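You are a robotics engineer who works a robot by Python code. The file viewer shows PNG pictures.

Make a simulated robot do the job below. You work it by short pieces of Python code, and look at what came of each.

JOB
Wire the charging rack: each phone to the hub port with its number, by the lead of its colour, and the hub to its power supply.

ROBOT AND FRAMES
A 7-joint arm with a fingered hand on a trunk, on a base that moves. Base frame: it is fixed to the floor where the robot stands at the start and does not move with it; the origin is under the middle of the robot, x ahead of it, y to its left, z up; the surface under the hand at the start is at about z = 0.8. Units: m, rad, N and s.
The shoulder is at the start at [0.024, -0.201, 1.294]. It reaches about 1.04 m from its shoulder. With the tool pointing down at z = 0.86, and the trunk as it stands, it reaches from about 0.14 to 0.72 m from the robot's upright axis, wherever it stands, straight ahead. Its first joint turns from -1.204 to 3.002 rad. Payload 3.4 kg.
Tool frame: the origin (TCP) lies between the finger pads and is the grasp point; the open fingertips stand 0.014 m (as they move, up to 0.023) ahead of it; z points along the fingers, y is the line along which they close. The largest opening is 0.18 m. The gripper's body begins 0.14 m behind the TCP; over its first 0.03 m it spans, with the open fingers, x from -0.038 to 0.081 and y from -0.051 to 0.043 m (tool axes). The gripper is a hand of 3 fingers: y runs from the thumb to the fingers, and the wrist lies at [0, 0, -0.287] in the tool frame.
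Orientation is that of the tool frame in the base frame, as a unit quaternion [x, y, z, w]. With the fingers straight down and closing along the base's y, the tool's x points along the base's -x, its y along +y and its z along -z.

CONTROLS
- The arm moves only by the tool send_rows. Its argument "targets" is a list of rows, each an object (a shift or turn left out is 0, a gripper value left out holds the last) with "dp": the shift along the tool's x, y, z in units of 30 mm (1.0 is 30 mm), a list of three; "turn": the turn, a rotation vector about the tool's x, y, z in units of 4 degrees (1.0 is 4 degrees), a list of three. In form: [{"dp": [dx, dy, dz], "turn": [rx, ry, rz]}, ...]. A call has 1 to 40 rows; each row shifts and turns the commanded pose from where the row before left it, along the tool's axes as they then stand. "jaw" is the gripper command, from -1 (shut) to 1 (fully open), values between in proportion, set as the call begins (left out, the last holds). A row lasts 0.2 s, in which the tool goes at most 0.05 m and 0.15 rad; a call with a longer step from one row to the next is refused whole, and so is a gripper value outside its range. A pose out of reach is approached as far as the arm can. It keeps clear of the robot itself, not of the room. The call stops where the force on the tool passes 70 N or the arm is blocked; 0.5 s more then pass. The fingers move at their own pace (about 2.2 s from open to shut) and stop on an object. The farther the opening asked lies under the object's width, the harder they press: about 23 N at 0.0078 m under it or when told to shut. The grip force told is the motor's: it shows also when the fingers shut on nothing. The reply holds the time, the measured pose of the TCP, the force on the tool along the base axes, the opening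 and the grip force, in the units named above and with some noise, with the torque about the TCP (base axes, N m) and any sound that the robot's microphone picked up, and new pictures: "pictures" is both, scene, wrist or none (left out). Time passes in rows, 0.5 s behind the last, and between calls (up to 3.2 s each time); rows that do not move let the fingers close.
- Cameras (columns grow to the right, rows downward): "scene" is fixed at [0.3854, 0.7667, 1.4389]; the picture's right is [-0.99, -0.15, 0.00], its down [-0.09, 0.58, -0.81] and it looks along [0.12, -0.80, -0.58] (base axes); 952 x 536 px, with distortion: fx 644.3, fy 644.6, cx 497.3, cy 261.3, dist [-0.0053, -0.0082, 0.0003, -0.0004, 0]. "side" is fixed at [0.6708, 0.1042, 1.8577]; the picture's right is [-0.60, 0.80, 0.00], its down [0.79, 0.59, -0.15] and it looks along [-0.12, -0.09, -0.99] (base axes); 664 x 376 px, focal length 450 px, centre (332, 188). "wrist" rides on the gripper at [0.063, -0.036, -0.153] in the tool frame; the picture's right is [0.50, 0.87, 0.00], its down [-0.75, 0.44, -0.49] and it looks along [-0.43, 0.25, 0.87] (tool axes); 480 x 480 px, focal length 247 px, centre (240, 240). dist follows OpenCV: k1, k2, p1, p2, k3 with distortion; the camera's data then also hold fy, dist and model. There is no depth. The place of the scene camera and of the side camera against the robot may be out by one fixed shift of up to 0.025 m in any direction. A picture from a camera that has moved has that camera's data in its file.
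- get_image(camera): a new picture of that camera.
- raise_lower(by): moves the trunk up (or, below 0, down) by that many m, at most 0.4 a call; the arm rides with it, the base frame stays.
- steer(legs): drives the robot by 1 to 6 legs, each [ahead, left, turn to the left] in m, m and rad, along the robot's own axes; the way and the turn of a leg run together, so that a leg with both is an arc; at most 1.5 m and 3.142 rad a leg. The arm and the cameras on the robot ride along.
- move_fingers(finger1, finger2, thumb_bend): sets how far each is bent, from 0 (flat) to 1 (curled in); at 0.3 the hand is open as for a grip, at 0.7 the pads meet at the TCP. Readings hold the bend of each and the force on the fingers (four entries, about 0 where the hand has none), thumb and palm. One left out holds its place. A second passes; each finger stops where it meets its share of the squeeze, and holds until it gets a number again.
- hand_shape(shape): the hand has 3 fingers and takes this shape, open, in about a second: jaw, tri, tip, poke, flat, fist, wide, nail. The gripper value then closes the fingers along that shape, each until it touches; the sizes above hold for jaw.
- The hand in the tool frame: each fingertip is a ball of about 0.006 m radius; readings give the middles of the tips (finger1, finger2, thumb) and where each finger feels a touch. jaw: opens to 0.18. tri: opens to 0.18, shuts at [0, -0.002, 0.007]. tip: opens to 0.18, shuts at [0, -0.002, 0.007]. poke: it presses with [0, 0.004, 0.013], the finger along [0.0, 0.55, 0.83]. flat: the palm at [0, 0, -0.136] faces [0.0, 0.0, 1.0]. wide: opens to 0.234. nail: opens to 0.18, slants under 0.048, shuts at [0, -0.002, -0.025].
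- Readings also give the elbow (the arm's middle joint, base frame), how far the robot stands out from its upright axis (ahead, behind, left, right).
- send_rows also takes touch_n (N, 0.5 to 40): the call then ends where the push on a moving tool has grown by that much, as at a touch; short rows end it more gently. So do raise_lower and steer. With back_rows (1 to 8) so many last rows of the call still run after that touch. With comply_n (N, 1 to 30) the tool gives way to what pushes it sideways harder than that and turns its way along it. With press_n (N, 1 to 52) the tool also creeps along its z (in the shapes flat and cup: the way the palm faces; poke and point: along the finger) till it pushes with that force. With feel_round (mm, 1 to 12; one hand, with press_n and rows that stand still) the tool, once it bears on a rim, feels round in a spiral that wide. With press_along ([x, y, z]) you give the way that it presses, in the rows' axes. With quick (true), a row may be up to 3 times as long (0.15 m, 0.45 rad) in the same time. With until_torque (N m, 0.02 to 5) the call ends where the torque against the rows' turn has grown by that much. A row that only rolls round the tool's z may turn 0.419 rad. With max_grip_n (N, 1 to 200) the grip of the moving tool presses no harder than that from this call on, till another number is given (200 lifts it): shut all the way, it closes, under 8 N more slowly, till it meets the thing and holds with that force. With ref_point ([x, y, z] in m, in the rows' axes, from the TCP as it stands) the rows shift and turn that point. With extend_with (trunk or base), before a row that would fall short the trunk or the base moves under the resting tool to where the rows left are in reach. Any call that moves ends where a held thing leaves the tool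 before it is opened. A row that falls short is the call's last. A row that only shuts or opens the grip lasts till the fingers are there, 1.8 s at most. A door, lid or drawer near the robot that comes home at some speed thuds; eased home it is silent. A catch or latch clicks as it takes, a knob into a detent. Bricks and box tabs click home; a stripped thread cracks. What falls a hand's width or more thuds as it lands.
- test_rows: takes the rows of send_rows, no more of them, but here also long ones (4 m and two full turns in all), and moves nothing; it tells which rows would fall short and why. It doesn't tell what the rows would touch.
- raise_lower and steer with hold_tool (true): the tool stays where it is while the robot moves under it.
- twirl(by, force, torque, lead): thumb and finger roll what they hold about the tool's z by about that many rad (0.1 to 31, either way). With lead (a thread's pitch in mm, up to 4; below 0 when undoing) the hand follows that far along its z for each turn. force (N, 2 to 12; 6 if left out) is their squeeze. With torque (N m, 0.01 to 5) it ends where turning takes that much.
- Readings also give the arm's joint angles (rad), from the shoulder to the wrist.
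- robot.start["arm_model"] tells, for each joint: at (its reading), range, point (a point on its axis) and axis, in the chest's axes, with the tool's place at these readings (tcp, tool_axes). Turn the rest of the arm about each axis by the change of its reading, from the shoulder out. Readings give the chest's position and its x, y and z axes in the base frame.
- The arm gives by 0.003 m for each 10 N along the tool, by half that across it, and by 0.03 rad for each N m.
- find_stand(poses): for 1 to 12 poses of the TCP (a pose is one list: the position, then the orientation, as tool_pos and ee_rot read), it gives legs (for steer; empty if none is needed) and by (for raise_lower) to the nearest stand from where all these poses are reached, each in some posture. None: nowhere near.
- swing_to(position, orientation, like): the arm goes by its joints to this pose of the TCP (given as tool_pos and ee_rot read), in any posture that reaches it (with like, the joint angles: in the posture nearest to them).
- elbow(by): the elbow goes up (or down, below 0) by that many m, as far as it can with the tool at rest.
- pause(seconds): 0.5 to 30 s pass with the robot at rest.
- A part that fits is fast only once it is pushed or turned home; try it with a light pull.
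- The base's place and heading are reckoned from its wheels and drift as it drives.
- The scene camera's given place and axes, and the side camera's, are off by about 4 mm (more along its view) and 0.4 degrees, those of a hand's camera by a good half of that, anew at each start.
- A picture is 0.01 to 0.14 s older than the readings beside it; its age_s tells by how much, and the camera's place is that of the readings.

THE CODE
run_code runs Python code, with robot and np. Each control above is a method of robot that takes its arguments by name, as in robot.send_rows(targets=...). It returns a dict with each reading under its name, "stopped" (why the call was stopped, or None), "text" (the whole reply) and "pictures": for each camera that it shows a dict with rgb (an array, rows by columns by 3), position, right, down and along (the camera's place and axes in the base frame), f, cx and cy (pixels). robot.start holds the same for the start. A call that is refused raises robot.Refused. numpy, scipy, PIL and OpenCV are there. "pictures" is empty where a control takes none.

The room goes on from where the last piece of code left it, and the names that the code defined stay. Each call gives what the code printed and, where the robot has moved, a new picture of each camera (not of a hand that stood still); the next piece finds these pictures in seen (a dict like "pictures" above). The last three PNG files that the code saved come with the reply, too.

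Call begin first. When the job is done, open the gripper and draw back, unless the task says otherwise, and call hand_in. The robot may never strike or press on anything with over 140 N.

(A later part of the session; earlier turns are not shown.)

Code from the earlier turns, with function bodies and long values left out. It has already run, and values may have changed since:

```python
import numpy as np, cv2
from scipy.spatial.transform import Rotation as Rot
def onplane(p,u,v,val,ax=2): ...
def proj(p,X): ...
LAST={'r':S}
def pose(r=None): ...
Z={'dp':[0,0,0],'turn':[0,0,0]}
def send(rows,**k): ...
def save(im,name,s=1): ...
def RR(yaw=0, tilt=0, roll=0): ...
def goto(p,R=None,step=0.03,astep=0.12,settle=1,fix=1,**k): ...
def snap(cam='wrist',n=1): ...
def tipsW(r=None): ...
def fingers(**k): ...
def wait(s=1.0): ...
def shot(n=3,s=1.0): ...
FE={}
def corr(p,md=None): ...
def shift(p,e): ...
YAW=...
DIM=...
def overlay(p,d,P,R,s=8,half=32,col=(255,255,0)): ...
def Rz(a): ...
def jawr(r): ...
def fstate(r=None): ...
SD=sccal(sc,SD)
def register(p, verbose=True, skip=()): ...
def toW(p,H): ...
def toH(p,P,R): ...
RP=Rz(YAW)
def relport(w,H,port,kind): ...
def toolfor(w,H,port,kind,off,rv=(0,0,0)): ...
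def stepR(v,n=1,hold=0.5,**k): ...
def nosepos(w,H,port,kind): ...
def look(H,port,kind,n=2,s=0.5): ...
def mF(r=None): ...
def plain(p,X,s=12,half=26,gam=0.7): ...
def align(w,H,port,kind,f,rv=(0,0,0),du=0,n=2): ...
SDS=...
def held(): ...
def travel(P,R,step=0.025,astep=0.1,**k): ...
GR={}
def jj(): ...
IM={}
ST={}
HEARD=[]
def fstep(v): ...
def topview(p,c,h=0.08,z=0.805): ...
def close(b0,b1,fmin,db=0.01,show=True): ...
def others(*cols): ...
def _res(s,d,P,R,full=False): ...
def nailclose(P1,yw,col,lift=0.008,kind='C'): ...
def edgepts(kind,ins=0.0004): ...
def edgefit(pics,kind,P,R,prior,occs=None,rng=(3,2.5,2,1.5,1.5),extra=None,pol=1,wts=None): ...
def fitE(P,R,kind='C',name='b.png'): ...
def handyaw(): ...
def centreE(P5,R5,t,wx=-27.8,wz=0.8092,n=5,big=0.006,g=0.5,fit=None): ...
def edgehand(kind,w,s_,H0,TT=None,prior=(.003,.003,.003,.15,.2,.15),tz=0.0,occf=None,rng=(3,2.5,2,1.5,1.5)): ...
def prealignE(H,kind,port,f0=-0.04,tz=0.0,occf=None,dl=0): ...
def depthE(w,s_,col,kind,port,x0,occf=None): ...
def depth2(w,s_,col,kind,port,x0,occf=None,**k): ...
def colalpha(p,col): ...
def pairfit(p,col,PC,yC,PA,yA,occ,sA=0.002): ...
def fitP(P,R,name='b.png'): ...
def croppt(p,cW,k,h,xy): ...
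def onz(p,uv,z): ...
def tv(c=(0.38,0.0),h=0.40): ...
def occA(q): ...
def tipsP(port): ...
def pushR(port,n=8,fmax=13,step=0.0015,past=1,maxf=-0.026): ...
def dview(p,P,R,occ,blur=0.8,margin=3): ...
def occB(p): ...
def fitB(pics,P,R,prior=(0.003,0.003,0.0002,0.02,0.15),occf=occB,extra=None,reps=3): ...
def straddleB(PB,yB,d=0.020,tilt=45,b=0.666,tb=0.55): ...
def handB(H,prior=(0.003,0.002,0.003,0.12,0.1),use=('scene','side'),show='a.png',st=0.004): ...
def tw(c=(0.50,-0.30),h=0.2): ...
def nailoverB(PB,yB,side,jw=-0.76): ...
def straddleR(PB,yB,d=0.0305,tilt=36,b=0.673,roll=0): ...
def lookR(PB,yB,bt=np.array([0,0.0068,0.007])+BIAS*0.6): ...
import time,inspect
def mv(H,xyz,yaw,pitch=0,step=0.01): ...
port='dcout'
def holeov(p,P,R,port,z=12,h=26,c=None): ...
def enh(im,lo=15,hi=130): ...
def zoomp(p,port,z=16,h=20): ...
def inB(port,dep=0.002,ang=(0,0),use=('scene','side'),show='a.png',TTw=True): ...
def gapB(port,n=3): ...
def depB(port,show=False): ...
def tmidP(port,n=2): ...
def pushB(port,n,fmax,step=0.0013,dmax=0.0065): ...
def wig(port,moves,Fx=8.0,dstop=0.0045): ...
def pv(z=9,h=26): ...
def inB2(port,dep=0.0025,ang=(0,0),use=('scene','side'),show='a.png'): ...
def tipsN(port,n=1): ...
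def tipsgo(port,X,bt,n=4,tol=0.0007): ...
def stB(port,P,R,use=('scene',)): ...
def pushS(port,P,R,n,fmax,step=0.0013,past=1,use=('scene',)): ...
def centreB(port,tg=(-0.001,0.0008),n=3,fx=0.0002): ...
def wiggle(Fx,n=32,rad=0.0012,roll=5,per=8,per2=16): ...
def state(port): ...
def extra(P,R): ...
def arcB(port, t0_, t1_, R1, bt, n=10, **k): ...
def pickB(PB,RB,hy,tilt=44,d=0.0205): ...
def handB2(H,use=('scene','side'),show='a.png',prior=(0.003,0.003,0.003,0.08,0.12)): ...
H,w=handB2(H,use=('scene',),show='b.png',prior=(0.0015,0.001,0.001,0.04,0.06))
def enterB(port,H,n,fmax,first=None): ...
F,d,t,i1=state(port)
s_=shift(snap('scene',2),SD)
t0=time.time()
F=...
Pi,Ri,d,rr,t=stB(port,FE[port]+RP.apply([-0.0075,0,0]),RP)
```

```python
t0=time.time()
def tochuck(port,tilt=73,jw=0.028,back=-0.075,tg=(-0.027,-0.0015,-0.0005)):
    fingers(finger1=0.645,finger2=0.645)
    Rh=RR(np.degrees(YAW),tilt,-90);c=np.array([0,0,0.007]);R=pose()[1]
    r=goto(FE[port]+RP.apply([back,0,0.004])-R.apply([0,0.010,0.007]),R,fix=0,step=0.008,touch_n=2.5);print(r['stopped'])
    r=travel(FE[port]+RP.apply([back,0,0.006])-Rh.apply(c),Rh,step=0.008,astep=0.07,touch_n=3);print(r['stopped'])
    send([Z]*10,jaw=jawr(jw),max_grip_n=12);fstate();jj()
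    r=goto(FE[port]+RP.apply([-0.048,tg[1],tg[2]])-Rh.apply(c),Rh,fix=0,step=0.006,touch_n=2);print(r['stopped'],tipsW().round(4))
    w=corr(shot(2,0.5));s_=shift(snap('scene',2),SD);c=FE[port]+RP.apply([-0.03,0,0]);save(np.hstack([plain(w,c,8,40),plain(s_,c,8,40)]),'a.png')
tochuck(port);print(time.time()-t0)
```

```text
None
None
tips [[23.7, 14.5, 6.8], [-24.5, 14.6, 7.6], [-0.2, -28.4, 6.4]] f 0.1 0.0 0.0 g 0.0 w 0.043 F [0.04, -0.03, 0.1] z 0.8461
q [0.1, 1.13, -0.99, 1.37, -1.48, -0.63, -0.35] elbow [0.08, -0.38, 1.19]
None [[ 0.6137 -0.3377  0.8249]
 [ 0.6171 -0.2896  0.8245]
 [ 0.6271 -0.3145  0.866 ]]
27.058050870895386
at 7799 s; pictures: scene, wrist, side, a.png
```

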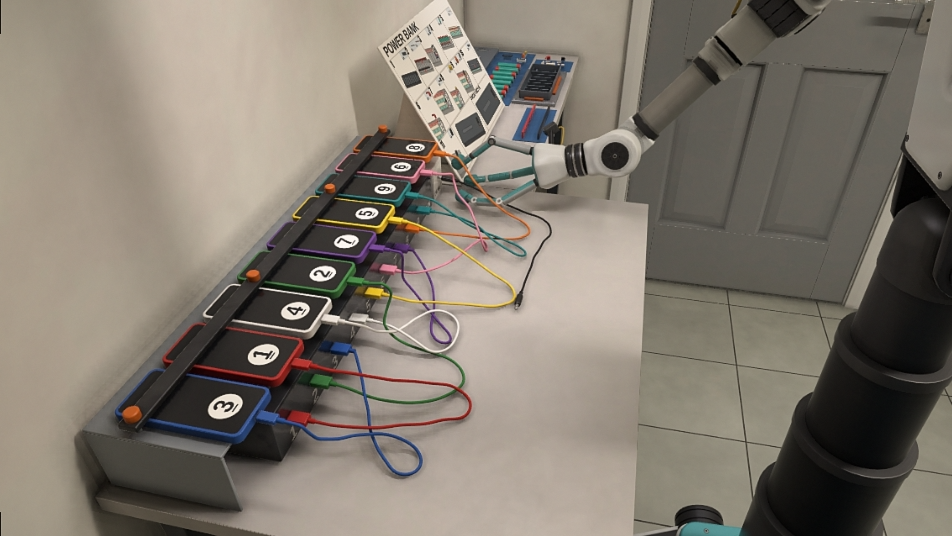

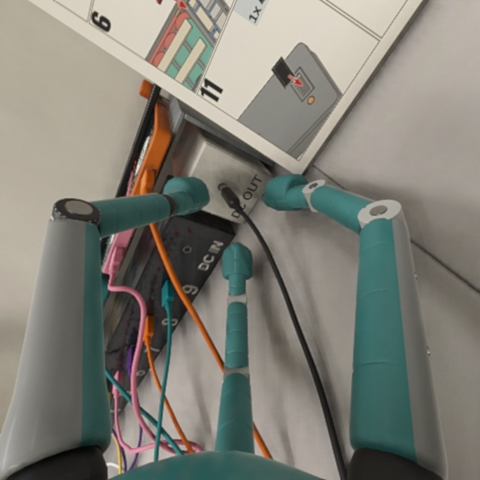

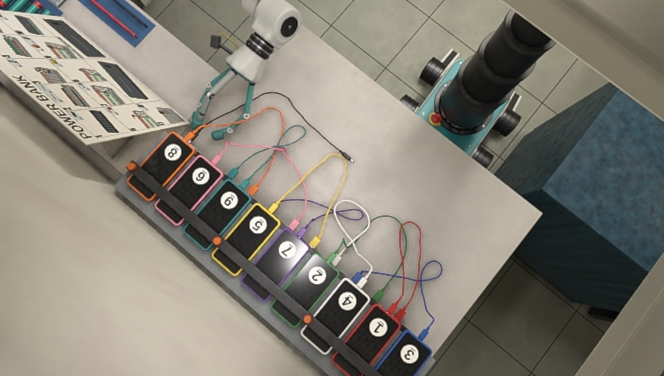

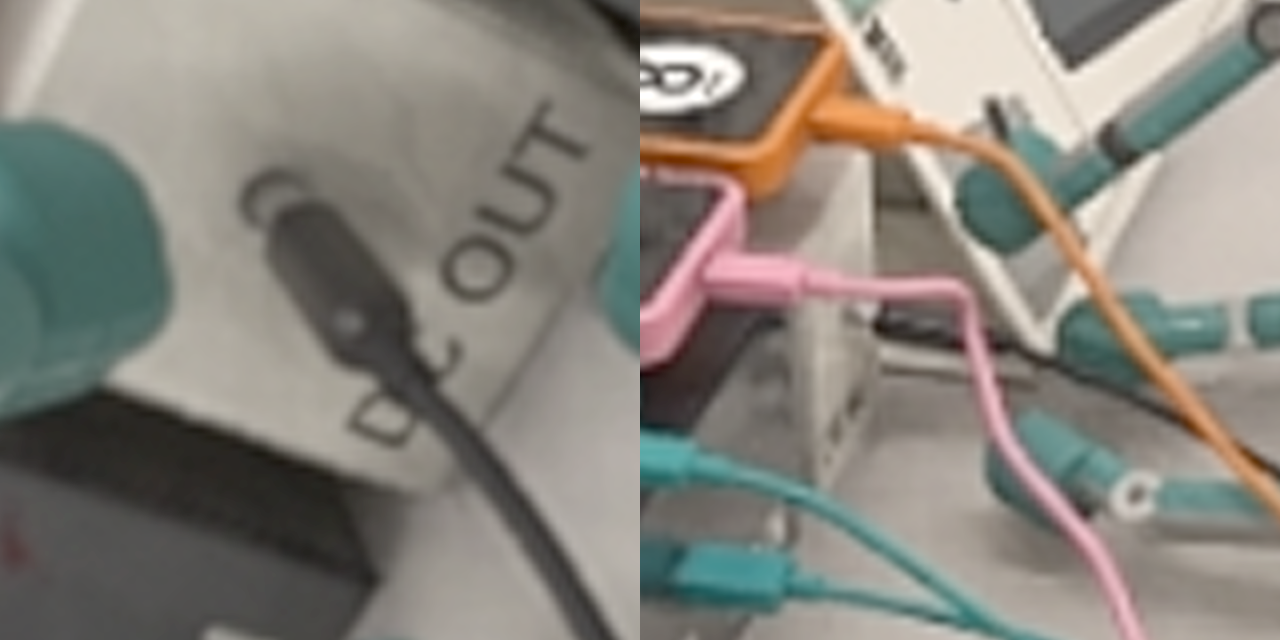

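```python
t0=time.time()
send([Z]*4,jaw=jawr(0.017));fstate()
cc=np.array([0,0,0.007])
def chuckat(port,tg):
    Rh=pose()[1]
    r=goto(FE[port]+RP.apply(tg)-Rh.apply(cc),Rh,fix=0,step=0.004,touch_n=1.5);print(r['stopped'])
    for i in range(3):
        wait(0.5);P,R=pose();t=RP.inv().apply(P+R.apply(cc)-FE[port]);e=np.array(tg)-t;print('  c',(t*1e3).round(1))
        if np.abs(e).max()<0.0009 or i==2: break
        stepR(e*0.6,hold=0)
    w=register(corr(shot(2,0.5)),True);s_=shift(snap('scene',2),SD);c=FE[port]+RP.apply([-0.025,0,0]);save(np.hstack([plain(w,c,10,32),plain(s_,c,10,32)]),'a.png');fstate()
chuckat(port,(-0.026,-0.0015,-0.001));print(time.time()-t0)
```

```text
tips [[15.1, 9.4, 6.3], [-15.0, 8.6, 7.4], [-0.1, -17.5, 6.8]] f 0.1 0.0 0.1 g 0.1 w 0.0219 F [0.11, -0.02, 0.21] z 0.8407
None
  c [-26.6  -2.1  -0.6]
reg ['dcin'] shift mm [-0.6  1.   0.1] res px 0.01
tips [[15.1, 9.4, 6.3], [-15.0, 8.6, 7.4], [-0.1, -17.5, 6.8]] f 0.1 0.0 0.0 g 0.0 w 0.0219 F [0.07, 0.16, -0.29] z 0.8403
14.683417081832886
at 7804 s; pictures: scene, wrist, side, a.png
```

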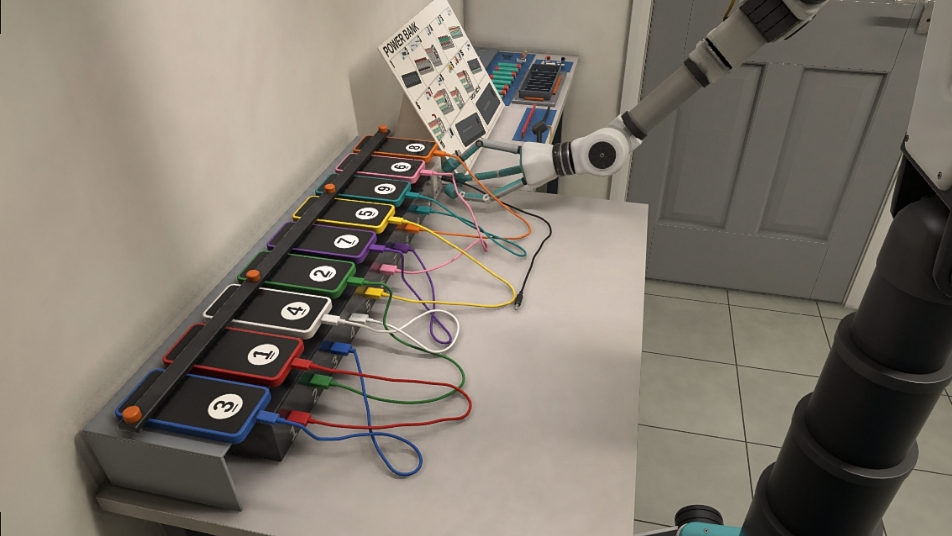

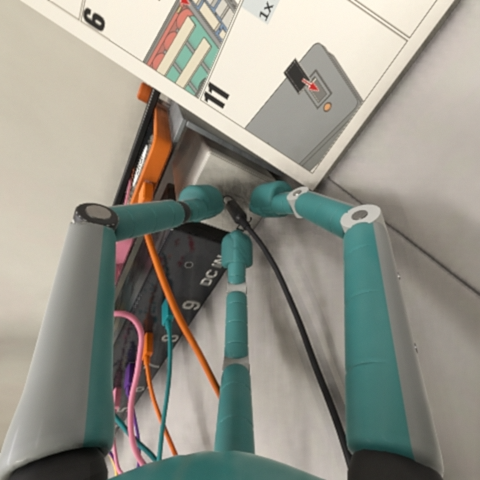

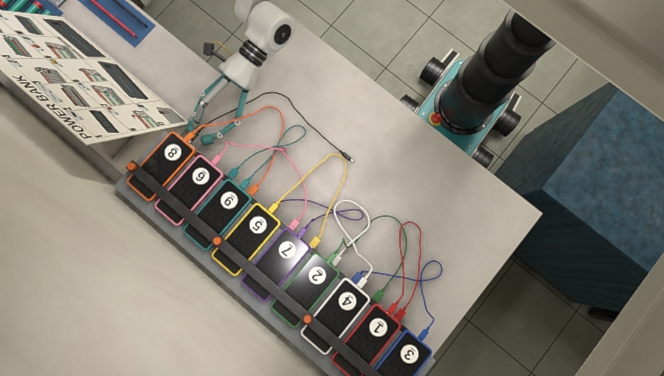

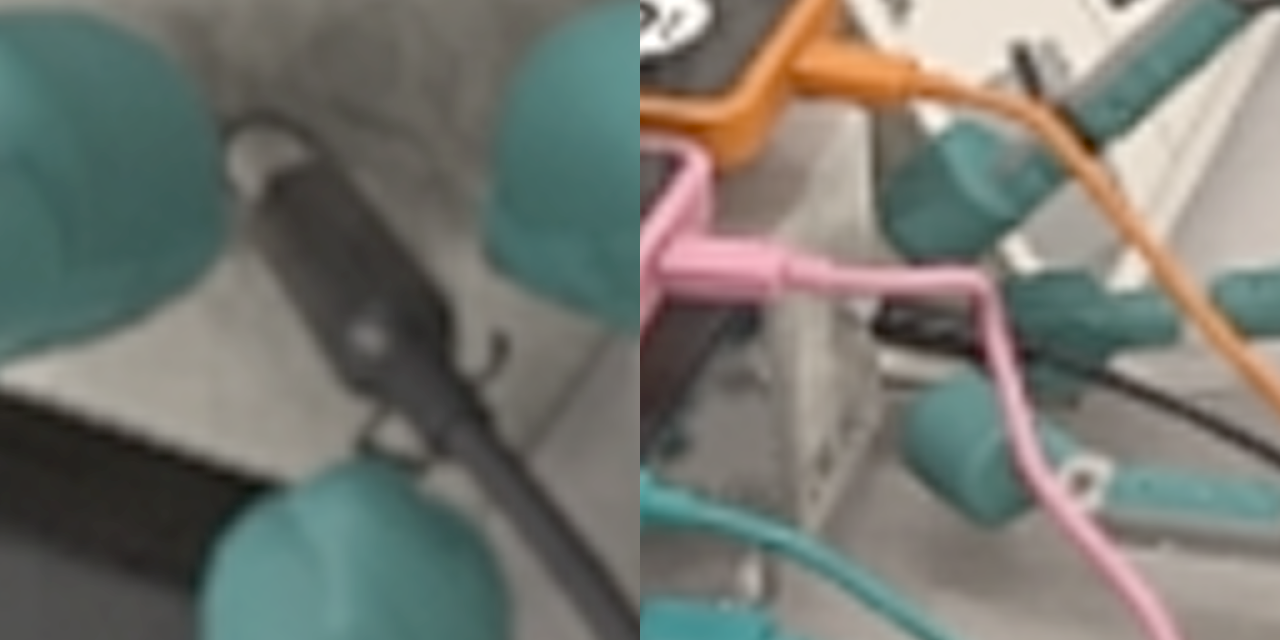

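```python
t0=time.time()
ST['F0']=mF(wait(0.6));ST['n0']=len(HEARD)
send([Z]*4,jaw=-1,max_grip_n=6);r=wait(0.6);fstate();print(r.get('touch'),(mF()-ST['F0']).round(1))
w=register(corr(shot(2,0.5)),False);s_=shift(snap('scene',2),SD);c=FE[port]+RP.apply([-0.02,0,0]);save(np.hstack([enh(plain(w,c,10,32),5,150),plain(s_,c,10,32)]),'a.png');print(time.time()-t0)
```

```text
tips [[8.4, 4.1, 6.9], [-10.2, 4.7, 6.8], [0.2, -7.7, 5.9]] f 3.6 4.5 2.1 g 4.6 w 0.0082 F [0.01, 0.25, 0.03] z 0.8404
[[0.0037, 0.005, 0.0077], [-0.006, 0.004, 0.0069], [0.0011, -0.0037, 0.0081]] [ 0.  -0.   0.1]
11.725985765457153
at 7807 s; pictures: scene, wrist, side, a.png
```

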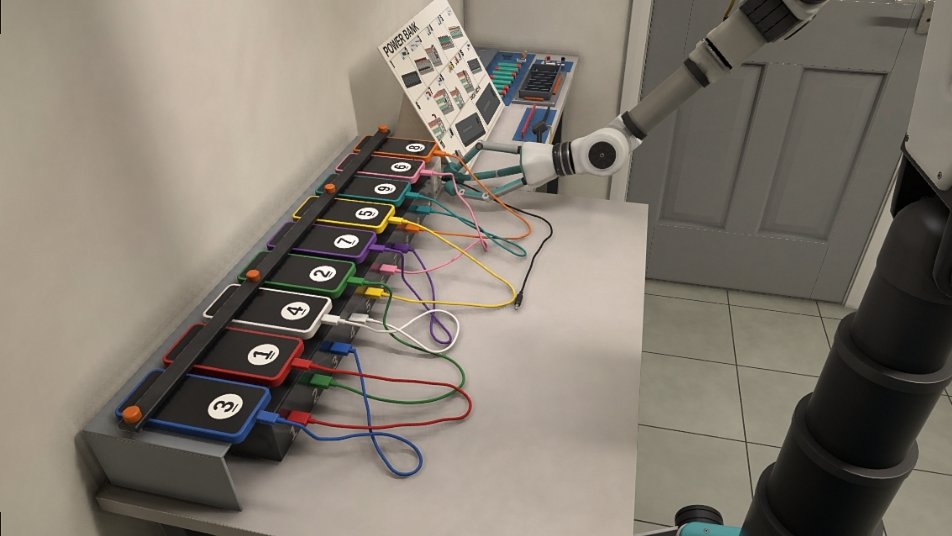

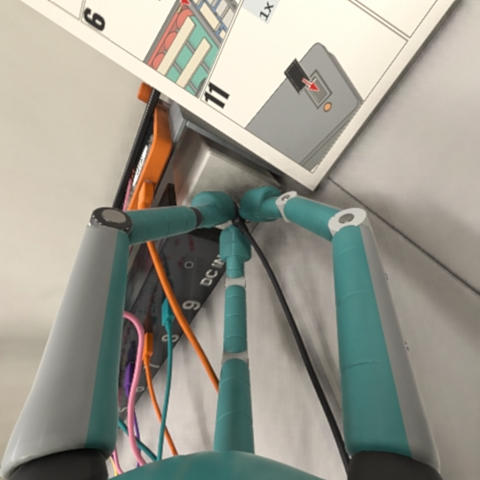

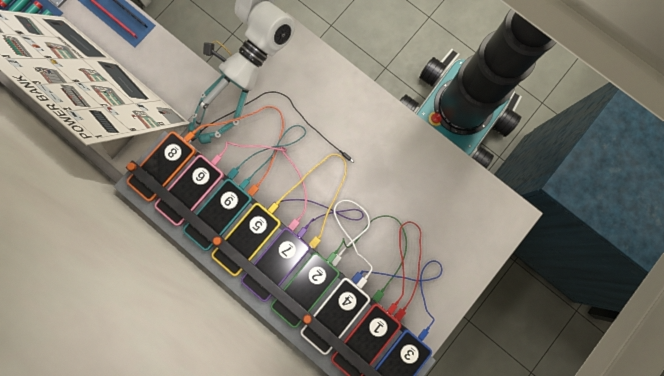

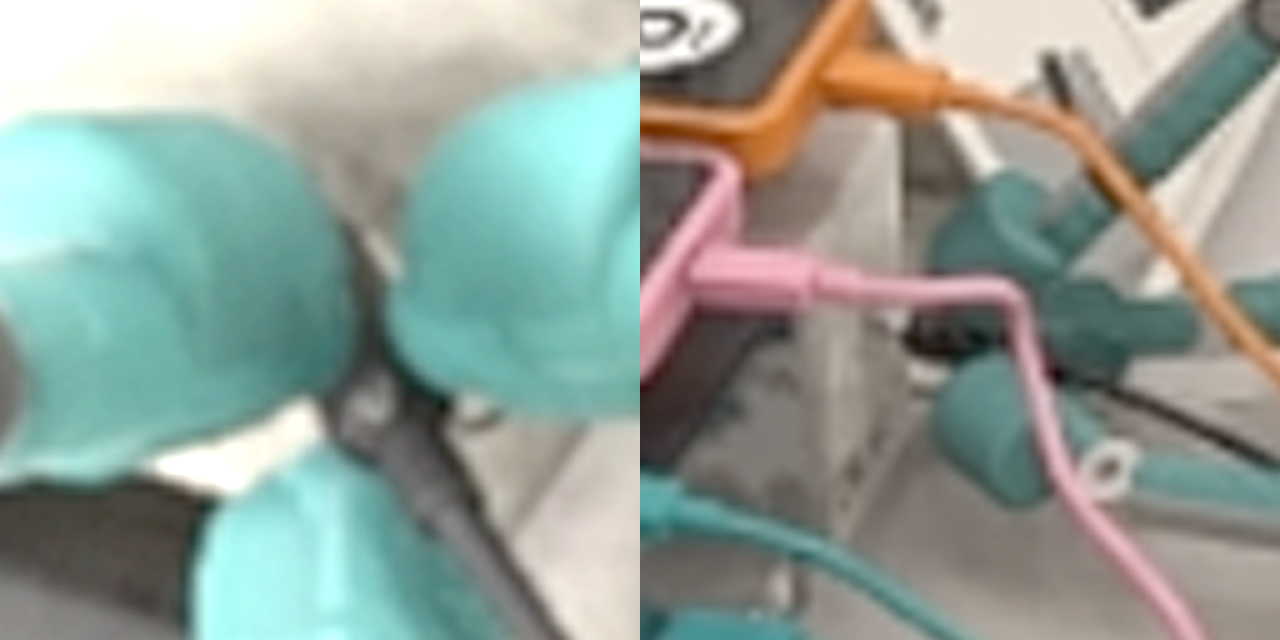

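```python
t0=time.time()
def chuckc(port):
    tt=np.array([t if t is not None else [np.nan]*3 for t in LAST['r']['touch']]);P,R=pose();c=np.array([tt[:2,0].mean(),tt[2,1]+0.0052,tt[:,2].mean()])
    return RP.inv().apply(P+R.apply(c)-FE[port])
def cstep(v):
    stepR(v,hold=0);F=RP.inv().apply(mF(wait(0.6))-ST['F0']);ff=LAST['r']['finger forces'];c=chuckc(port);print('  F',F.round(1),ff[0],ff[1],ff[4],'c',(c*1e3).round(1),HEARD[ST['n0']:]);return F,c
for g in [11,17]:
    send([Z]*3,jaw=-1,max_grip_n=g);F,c=cstep([0.0003,0,0.0008]);fstate()
for i in range(6):
    if not np.isfinite(c).all(): break
    F,c=cstep([0.0015,np.clip(0.5*(-0.001-c[1]),-0.001,0.001),np.clip(0.5*(0.0005-c[2]),-0.001,0.001)])
    if F[0]<-11: break
w=register(corr(shot(2,0.5)),False);s_=shift(snap('scene',3),SD);c=FE[port]+RP.apply([-0.02,0,0]);save(np.hstack([enh(plain(w,c,10,32),5,150),plain(s_,c,16,20)]),'a.png');print(time.time()-t0)
```

```text
F [ 0.1 -0.3  0.2] 7.0 8.2 3.4 c [-27.1  -0.9  -2.4] []
tips [[8.2, 5.6, 6.5], [-10.2, 4.7, 6.8], [0.2, -7.1, 6.2]] f 7.0 8.2 3.4 g 8.2 w 0.0089 F [0.08, 0.01, 0.18] z 0.8404
  F [-1.3  0.2 -0.3] 14.6 16.4 7.4 c [-28.3  -0.4  -3.2] []
tips [[8.2, 5.6, 6.5], [-9.2, 5.5, 7.1], [0.2, -4.8, 4.7]] f 14.6 16.4 7.4 g 15.4 w 0.0079 F [-1.34, 0.69, -0.32] z 0.842
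  F [-3.1  0.1 -0.4] 17.1 18.9 7.6 c [-28.7  -2.6  -1.9] []
Traceback (most recent call last):
  File "code802", line 11, in <module>
    F,c=cstep([0.0015,np.clip(0.5*(-0.001-c[1]),-0.001,0.001),np.clip(0.5*(0.0005-c[2]),-0.001,0.001)])
        ~~~~~^^^^^^^^^^^^^^^^^^^^^^^^^^^^^^^^^^^^^^^^^^^^^^^^^^^^^^^^^^^^^^^^^^^^^^^^^^^^^^^^^^^^^^^^^^
  File "code802", line 6, in cstep
    stepR(v,hold=0);F=RP.inv().apply(mF(wait(0.6))-ST['F0']);ff=LAST['r']['finger forces'];c=chuckc(port);print('  F',F.round(1),ff[0],ff[1],ff[4],'c',(c*1e3).round(1),HEARD[ST['n0']:]);return F,c
                                                                                             ~~~~~~^^^^^^
  File "code802", line 3, in chuckc
    tt=np.array([t if t is not None else [np.nan]*3 for t in LAST['r']['touch']]);P,R=pose();c=np.array([tt[:2,0].mean(),tt[2,1]+0.0052,tt[:,2].mean()])
                                                             ~~~~~~~~~^^^^^^^^^
KeyError: 'touch'
at 7814 s; pictures: scene, wrist, side
```

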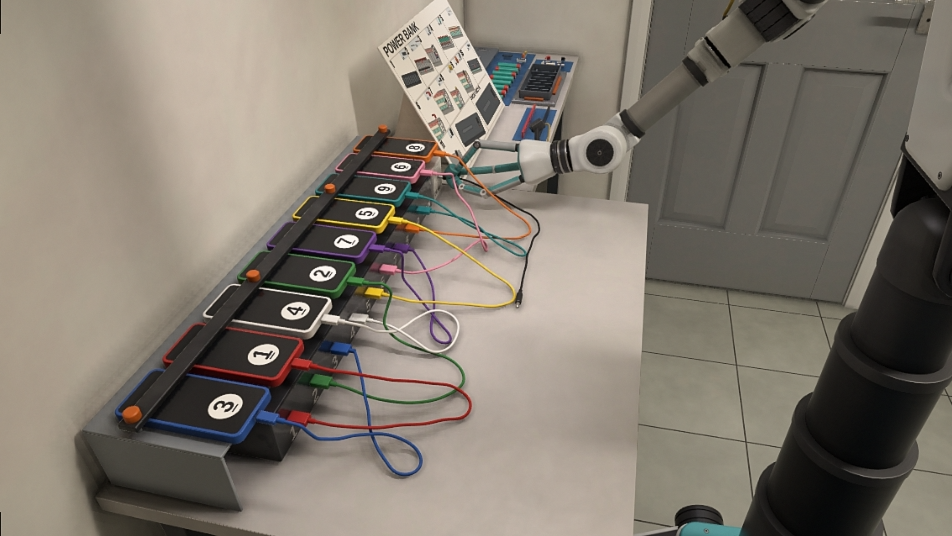

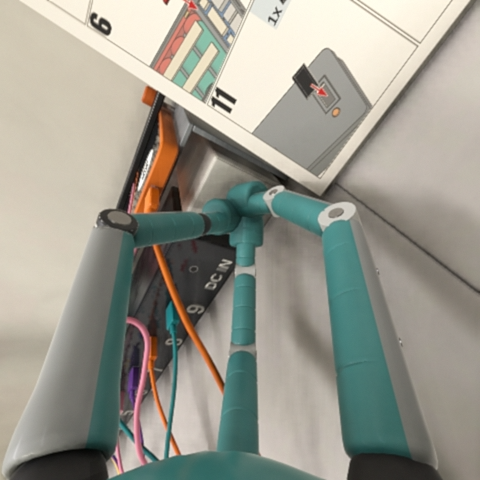

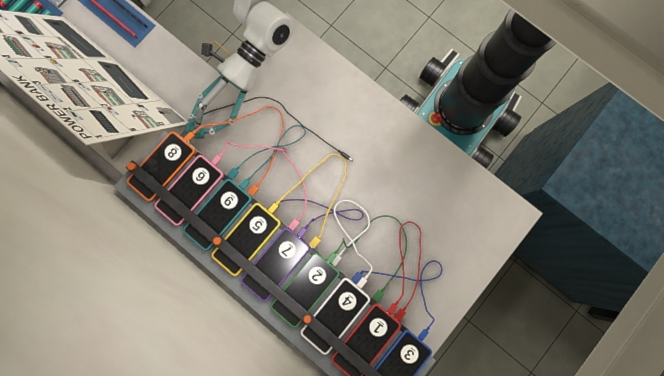

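```python
fstate();print(HEARD[ST['n0']:]);s_=shift(snap('scene',3),SD);sd=shift(snap('side',3),SDS);c=FE[port]+RP.apply([-0.03,0,0])
save(np.hstack([plain(s_,c,10,32),plain(sd,c,10,32)]),'a.png')
```

```text
tips [[7.1, -5.5, 5.6], [6.9, 4.4, 1.2], [1.0, 0.0, 1.8]] f 0.0 0.1 0.1 g 17.0 w 0.0051 F [-2.08, 0.17, -0.43] z 0.8448
[]
at 7817 s; pictures: a.png
```

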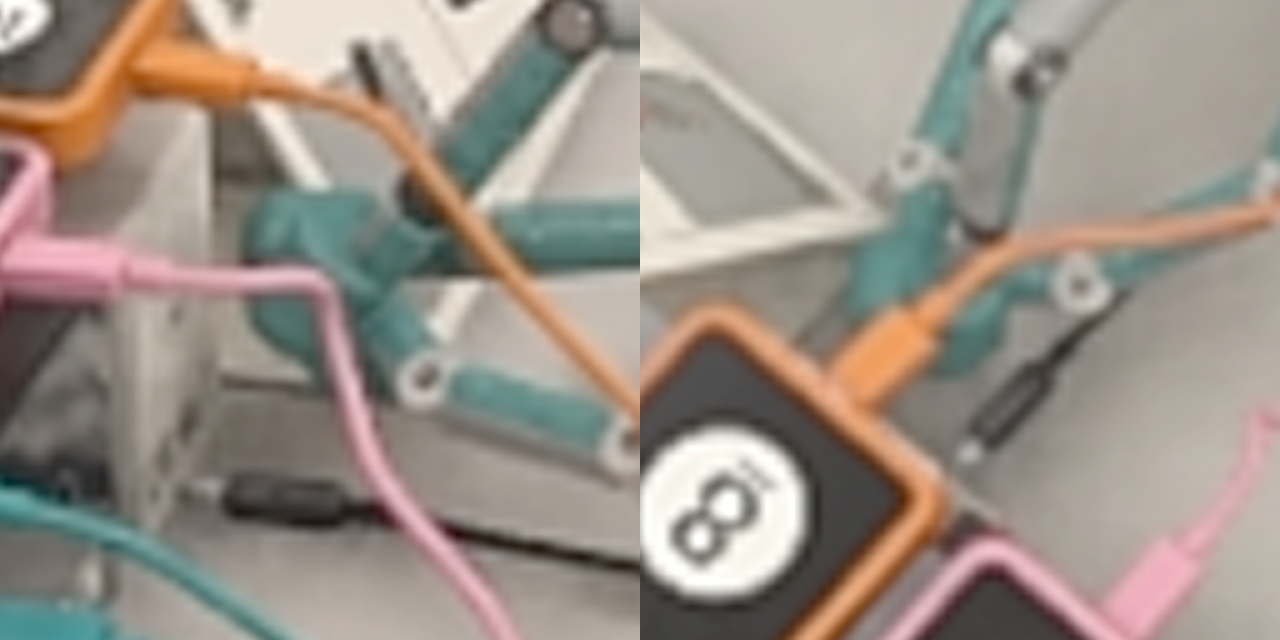

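```python
t0=time.time()
def unchuck():
    send([Z]*3,jaw=jawr(0.017),max_grip_n=24)
    stepR([-0.05,-0.003,0.004],n=6,hold=0)
    for i in range(3):
        fingers(finger1=0.668,finger2=0.668,thumb_bend=0.0)
        if LAST['r']['bend'][2]<0.02: break
unchuck()
travel(np.array([0.595,-0.305,0.845]),RR(-5,44,-90),step=0.01,astep=0.1,touch_n=4)
p=corr(shot(2,0.6));s_=shift(snap('scene',2),SD);c=onplane(p,proj(p,np.array([0.655,-0.30,0.8043])),0.8043) if False else None
save(np.hstack([topview(p,[0.63,-0.30],0.10,0.8043),topview(s_,[0.63,-0.30],0.10,0.8043)]),'a.png');jj();print(time.time()-t0)
```

```text
q [0.49, 1.28, -1.33, 1.72, -0.11, -0.51, -1.48] elbow [0.12, -0.41, 1.25]
17.948561191558838
at 7828 s; pictures: scene, wrist, side, a.png
```

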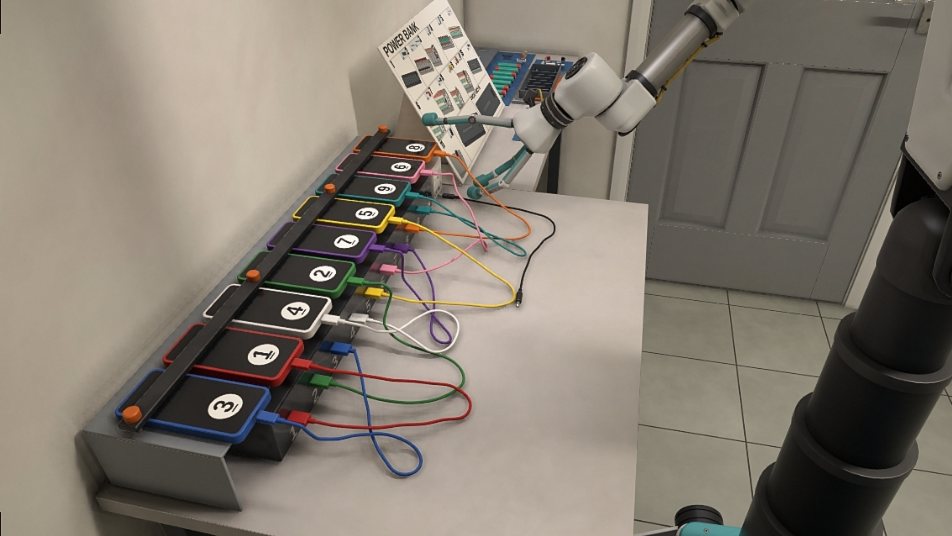

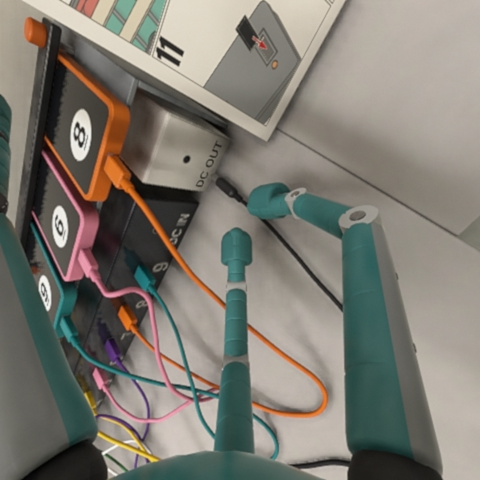

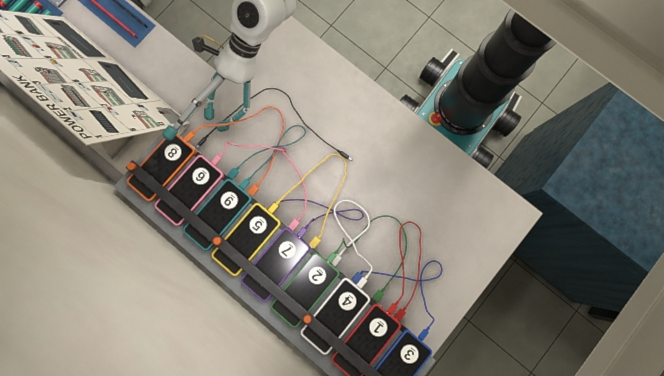

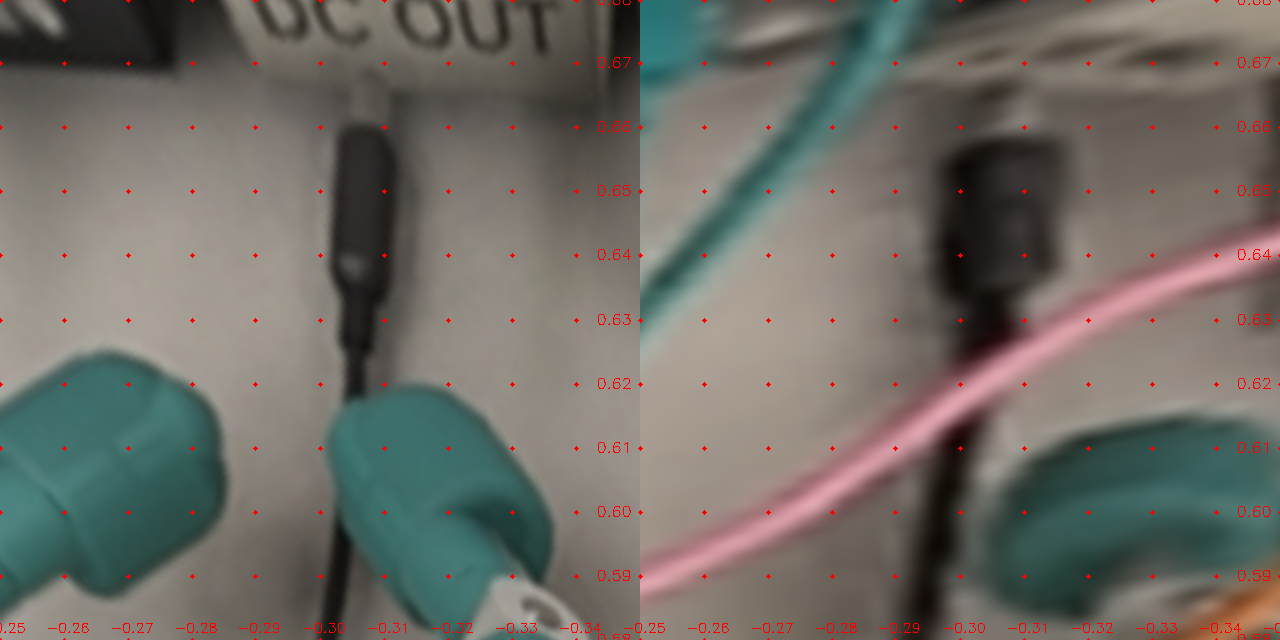

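```python
t0=time.time()
PB,RB=fitB([p],np.array([0.658,-0.3073,0.8043]),Rz(np.radians(-3)))
w=pickB(PB,RB,-4,d=0.0205);held()
r=stepR([-0.012,0,0.003],n=3,hold=0.5);held()
if min(LAST['r']['finger forces'][:2])<4.2: close(GR['b']+0.007,GR['b']+0.007,1);held()
w=corr(shot(1,0.5));c=tipsW()[:2].mean(0);Rg=Rz(np.radians(-3));H=toH(w,c+Rg.apply([0.0195,0.001,-0.003]),Rg)
r=stepR([-0.012,-0.003,0.03],n=6,hold=0.5);held();fstate()
H,w=handB2(H);relport(w,H,port,'B');print(time.time()-t0)
```

```text
B [ 0.6575 -0.308   0.8044] yaw,pitch [-3.8 -0.5] +- [0.28 0.17 0.22] [0.9 0.6] rms 4.3
mid [-18.8  -0.1   5.3]
0.678 [[11.0, 5.5, 7.3], [-9.8, 3.9, 7.7]] [1.1, 0.6] [0.67, 0.68] [0.8088 0.8096]
True [0.8082 0.809 ] [0.5, 0.4]
0.686 [[10.4, 6.0, 7.4], [-8.3, 4.1, 6.3]] [2.2, 2.1] [0.67, 0.69] [0.8088 0.8109]
0.693 [[8.1, 1.9, 6.8], [-10.2, 5.4, 8.3]] [5.5, 5.5] [0.69, 0.68] [0.8129 0.8094]
tips [[8.1, 1.9, 6.8], [-10.2, 5.4, 8.3], [0.1, -137.5, -15.4]] f 5.4 5.5 0.0 g 5.1 w 0.1277 F [0.02, -0.27, -0.25] z 0.8511
B [ 0.6344 -0.3073  0.8407] yaw,pitch [-1.7 -1.2] +- [0.22 0.21 0.31] [2. 1.] rms 4.2
touch [[-16.5, -6.7, 2.6], [-17.3, 3.4, 2.4]] ff [5.5, 5.4]
nose to dcout (f,l,u) mm [-24.5    6.6    1.92] roll,pitch,yaw [-0.  -1.2  1.6]
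45.0093195438385
at 7844 s; pictures: scene, wrist, side, b.png, a.png
```

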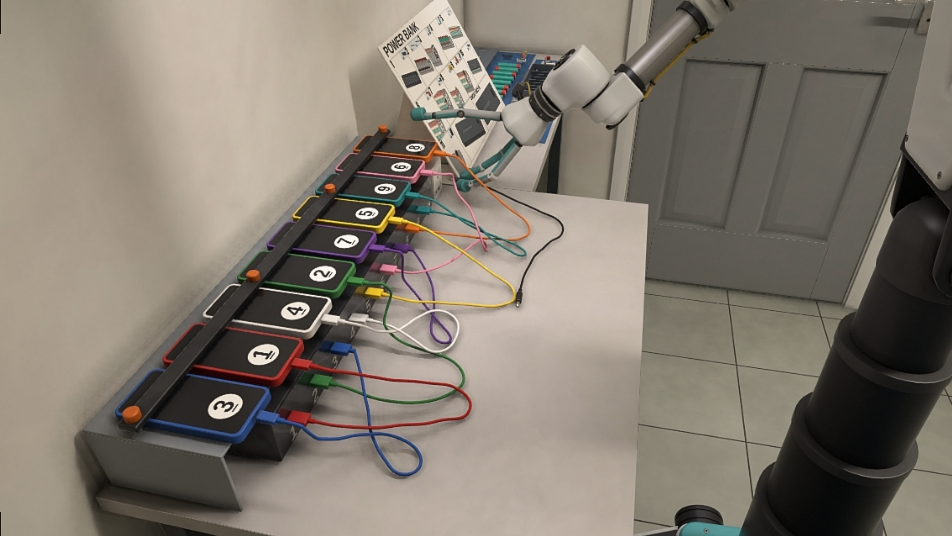

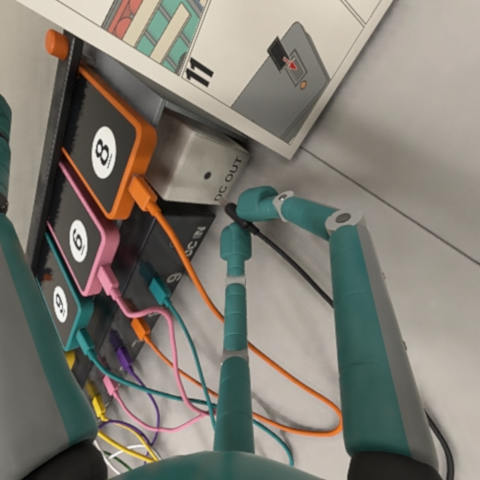

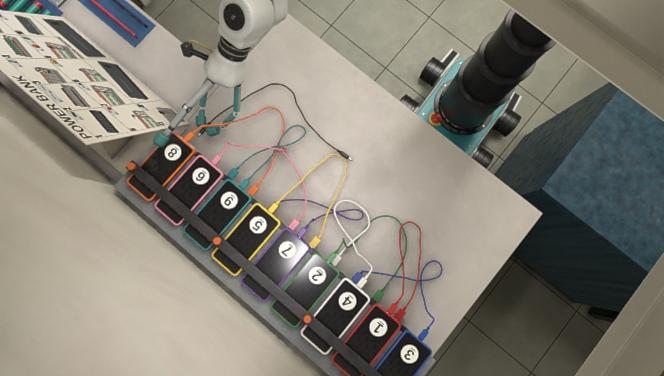

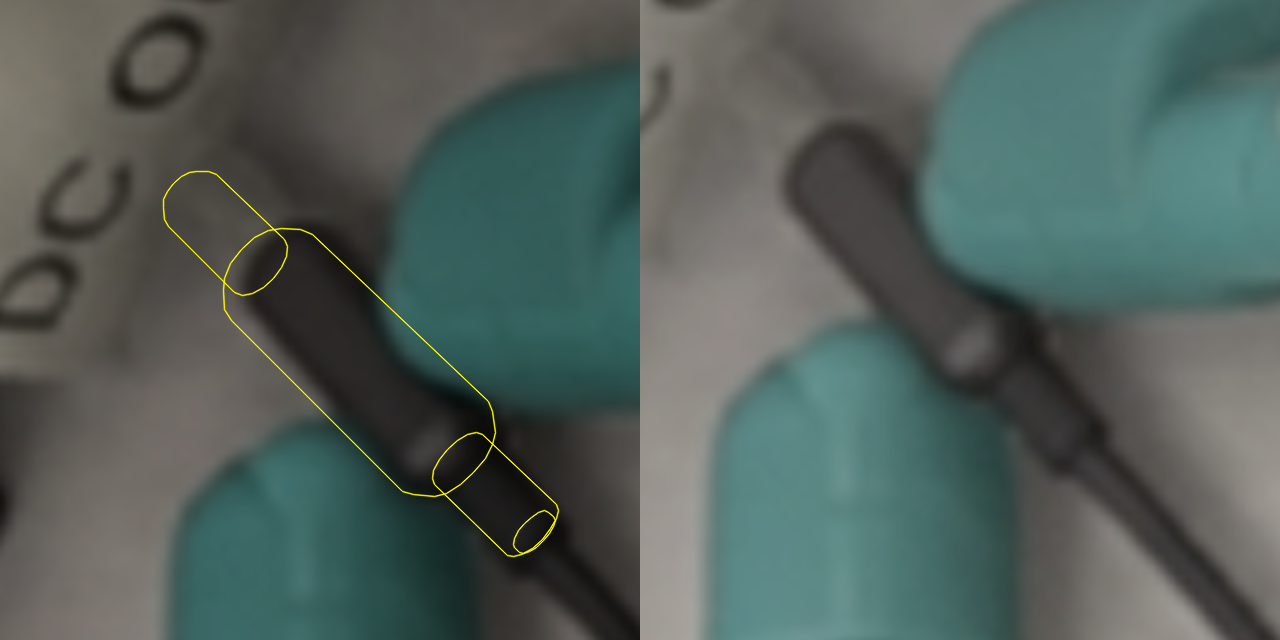

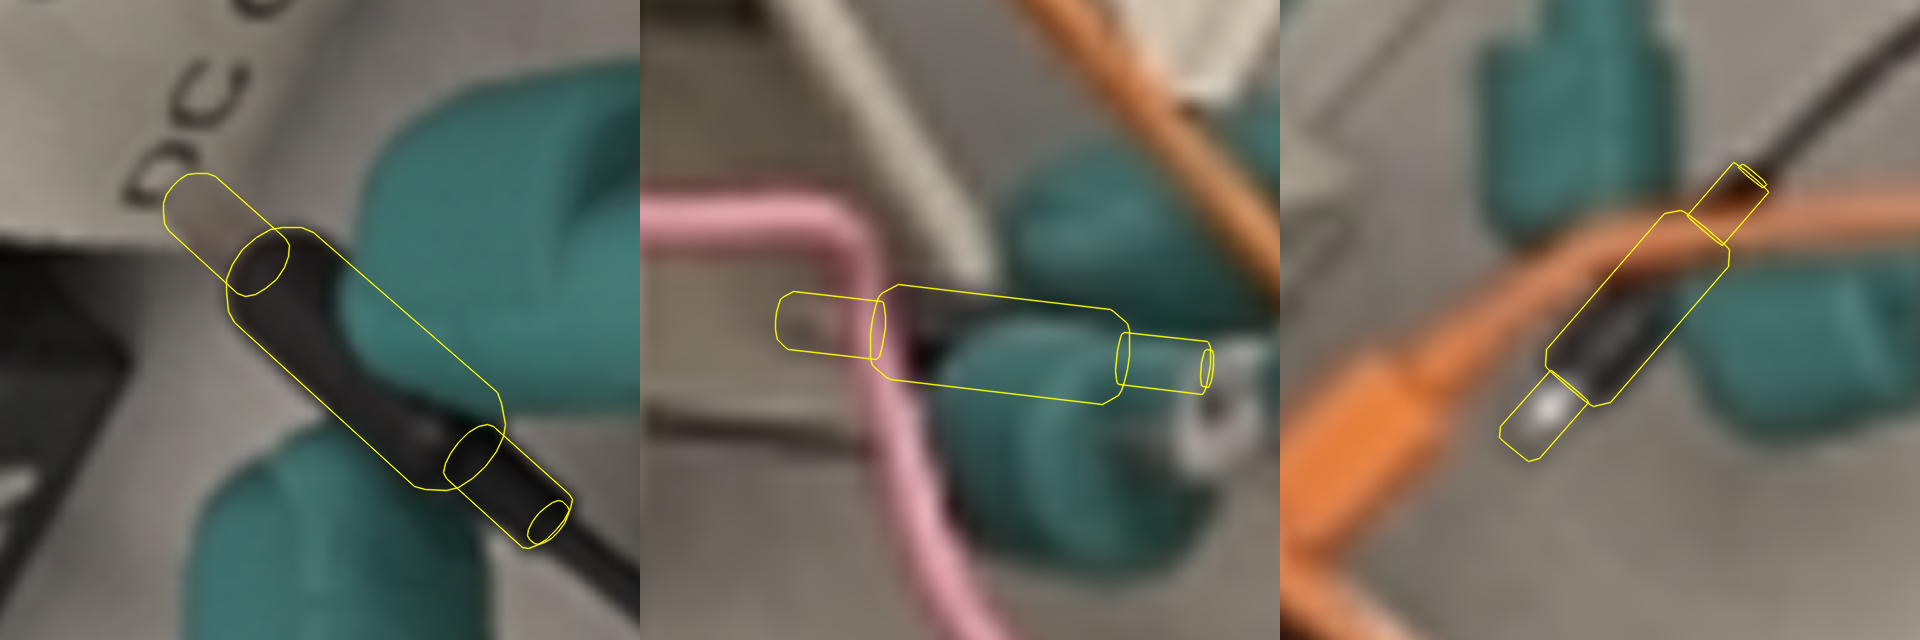

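```python
t0=time.time()
r=travel(*toolfor(w,H,port,'B',[-0.008,0,0]),step=0.006,astep=0.05,touch_n=3);held()
w=align(w,H,port,'B',-0.003,n=2);held();save(holeov(w,*toW(w,H),port,16,20),'b.png')
ST['F0']=mF(wait(0.7));ST['n0']=len(HEARD)
F=enterB(port,H,6,4.0,first=2.0);print(time.time()-t0)
```

```text
aligned [-3.17 -0.29 -0.84]
  F [-0.   0.2  0. ] [5.5, 5.5]
    [-2.12 -0.35 -0.08] depth 8.1
  F [-1.  -0.   0.2] [5.6, 5.4]
    [-0.63  0.82  0.24] depth -1.5
  F [-1.5  0.3  0.1] [5.6, 5.4]
    [0.03 0.74 0.19] depth -1.1
  F [-2.5  0.3  0.1] [5.7, 5.6]
    [1.35 0.05 0.09] depth -0.3
tips [[7.9, 3.7, 7.0], [-9.3, 6.4, 8.6], [0.1, -137.5, -15.4]] f 5.6 5.6 0.0 g 5.2 w 0.1282 F [-2.62, 0.14, -0.01] z 0.8511
44.64327359199524
at 7858 s; pictures: scene, wrist, side, b.png, a.png
```

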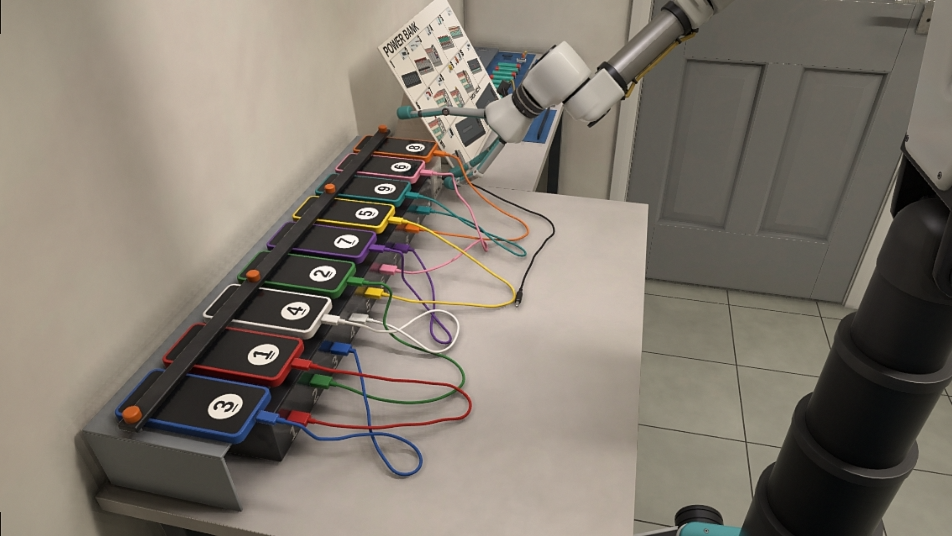

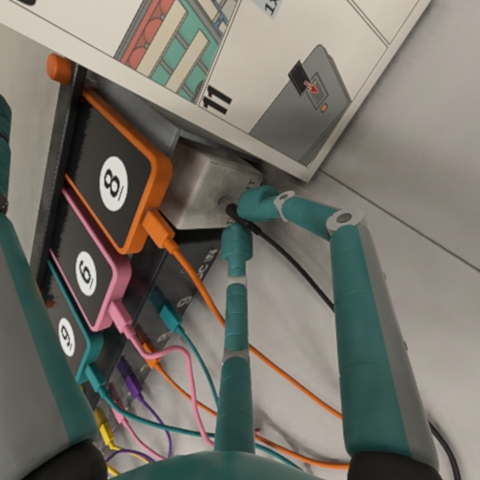

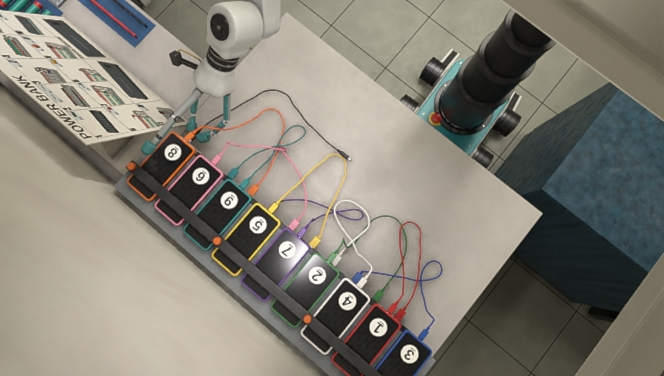

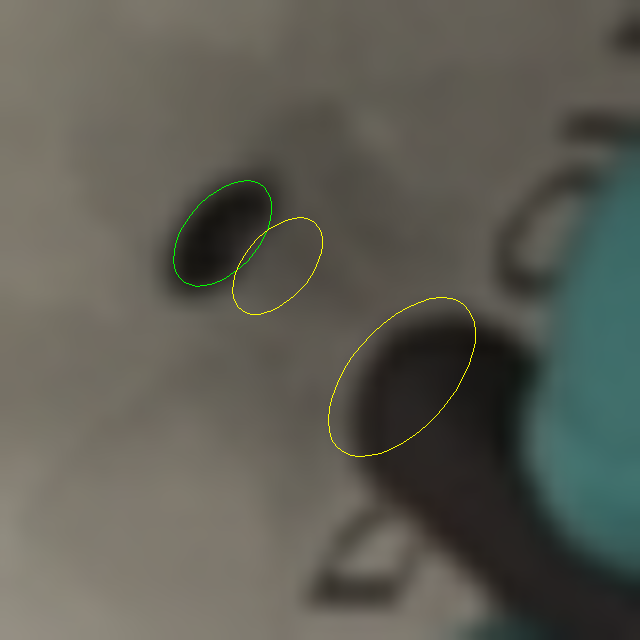

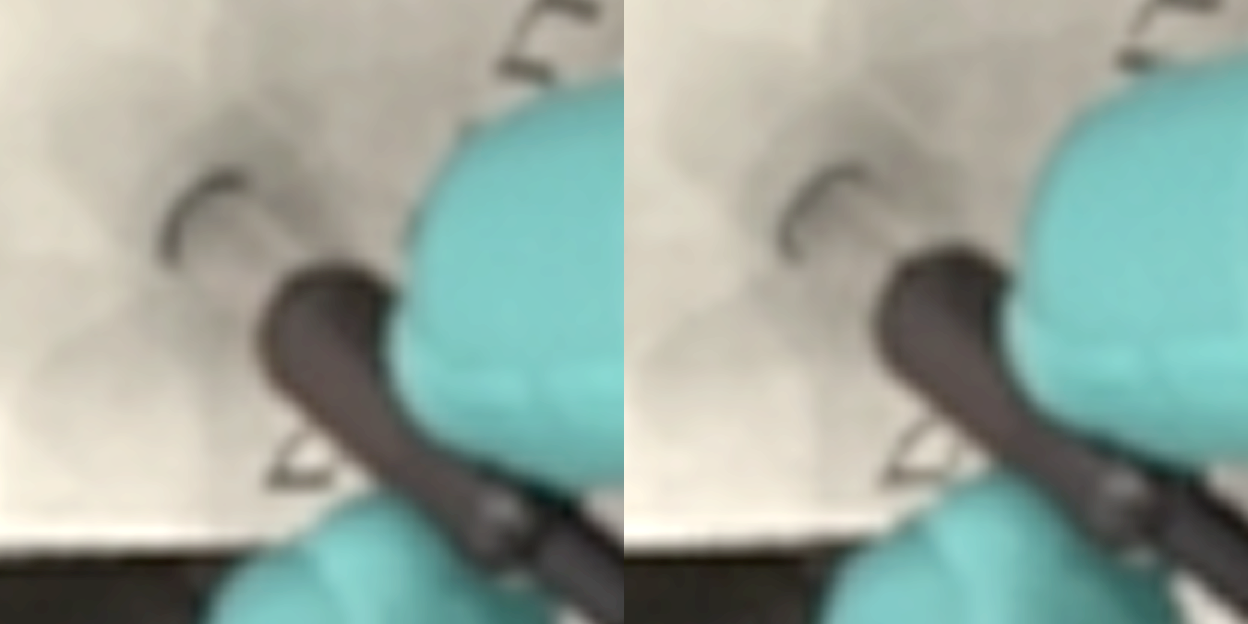

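```python
t0=time.time()
def startB(port,fmax=4.6):
    for i in range(6):
        F=fstep(np.array([0.0011,0,0.0002]))
        if F[0]<-fmax or min(LAST['r']['finger forces'][:2])<2: break
    for i in range(4):
        if F[0]>-2.6: break
        F=fstep(np.array([-0.0015,0,-0.0002]))
    fingers(finger1=0.683,finger2=0.683);fingers(finger1=0.664,finger2=0.664)
    stepR([-0.018,0,0],n=4,hold=0)
    Pi,Ri,d,rr,t=stB(port,FE[port]+RP.apply([-0.0078,0,0]),RP*Rot.from_rotvec([0,-0.06,0]))
    save(np.hstack([overlay(IM['st'][0],DIM['B'],Pi,Ri,10,32),overlay(IM['st'][1],DIM['B'],Pi,Ri,20,16)]),'b.png');return Pi,Ri,d,rr
Pi,Ri,d,rr=startB(port)
if d>0.0008 and np.abs(rr[1:]).max()<0.007:
    tochuck(port,jw=0.019,back=-0.07,tg=(0,rr[1]*0.8-0.0005,rr[2]*0.8-0.002))
print(time.time()-t0)
```

```text
F [-3.3 -0.2  0.2] [5.8, 5.6]
  F [-4.7  0.3  0.7] [5.7, 5.8]
  F [-2.3  0.4  0.1] [5.3, 5.7]
    depth 0.4 rear [-29.9   3.2 -11.8] tips/plug [[-30.7, -21.8, 18.1], [-32.2, 5.7, 16.9]]
24.07968521118164
at 7865 s; pictures: scene, wrist, side, b.png
```

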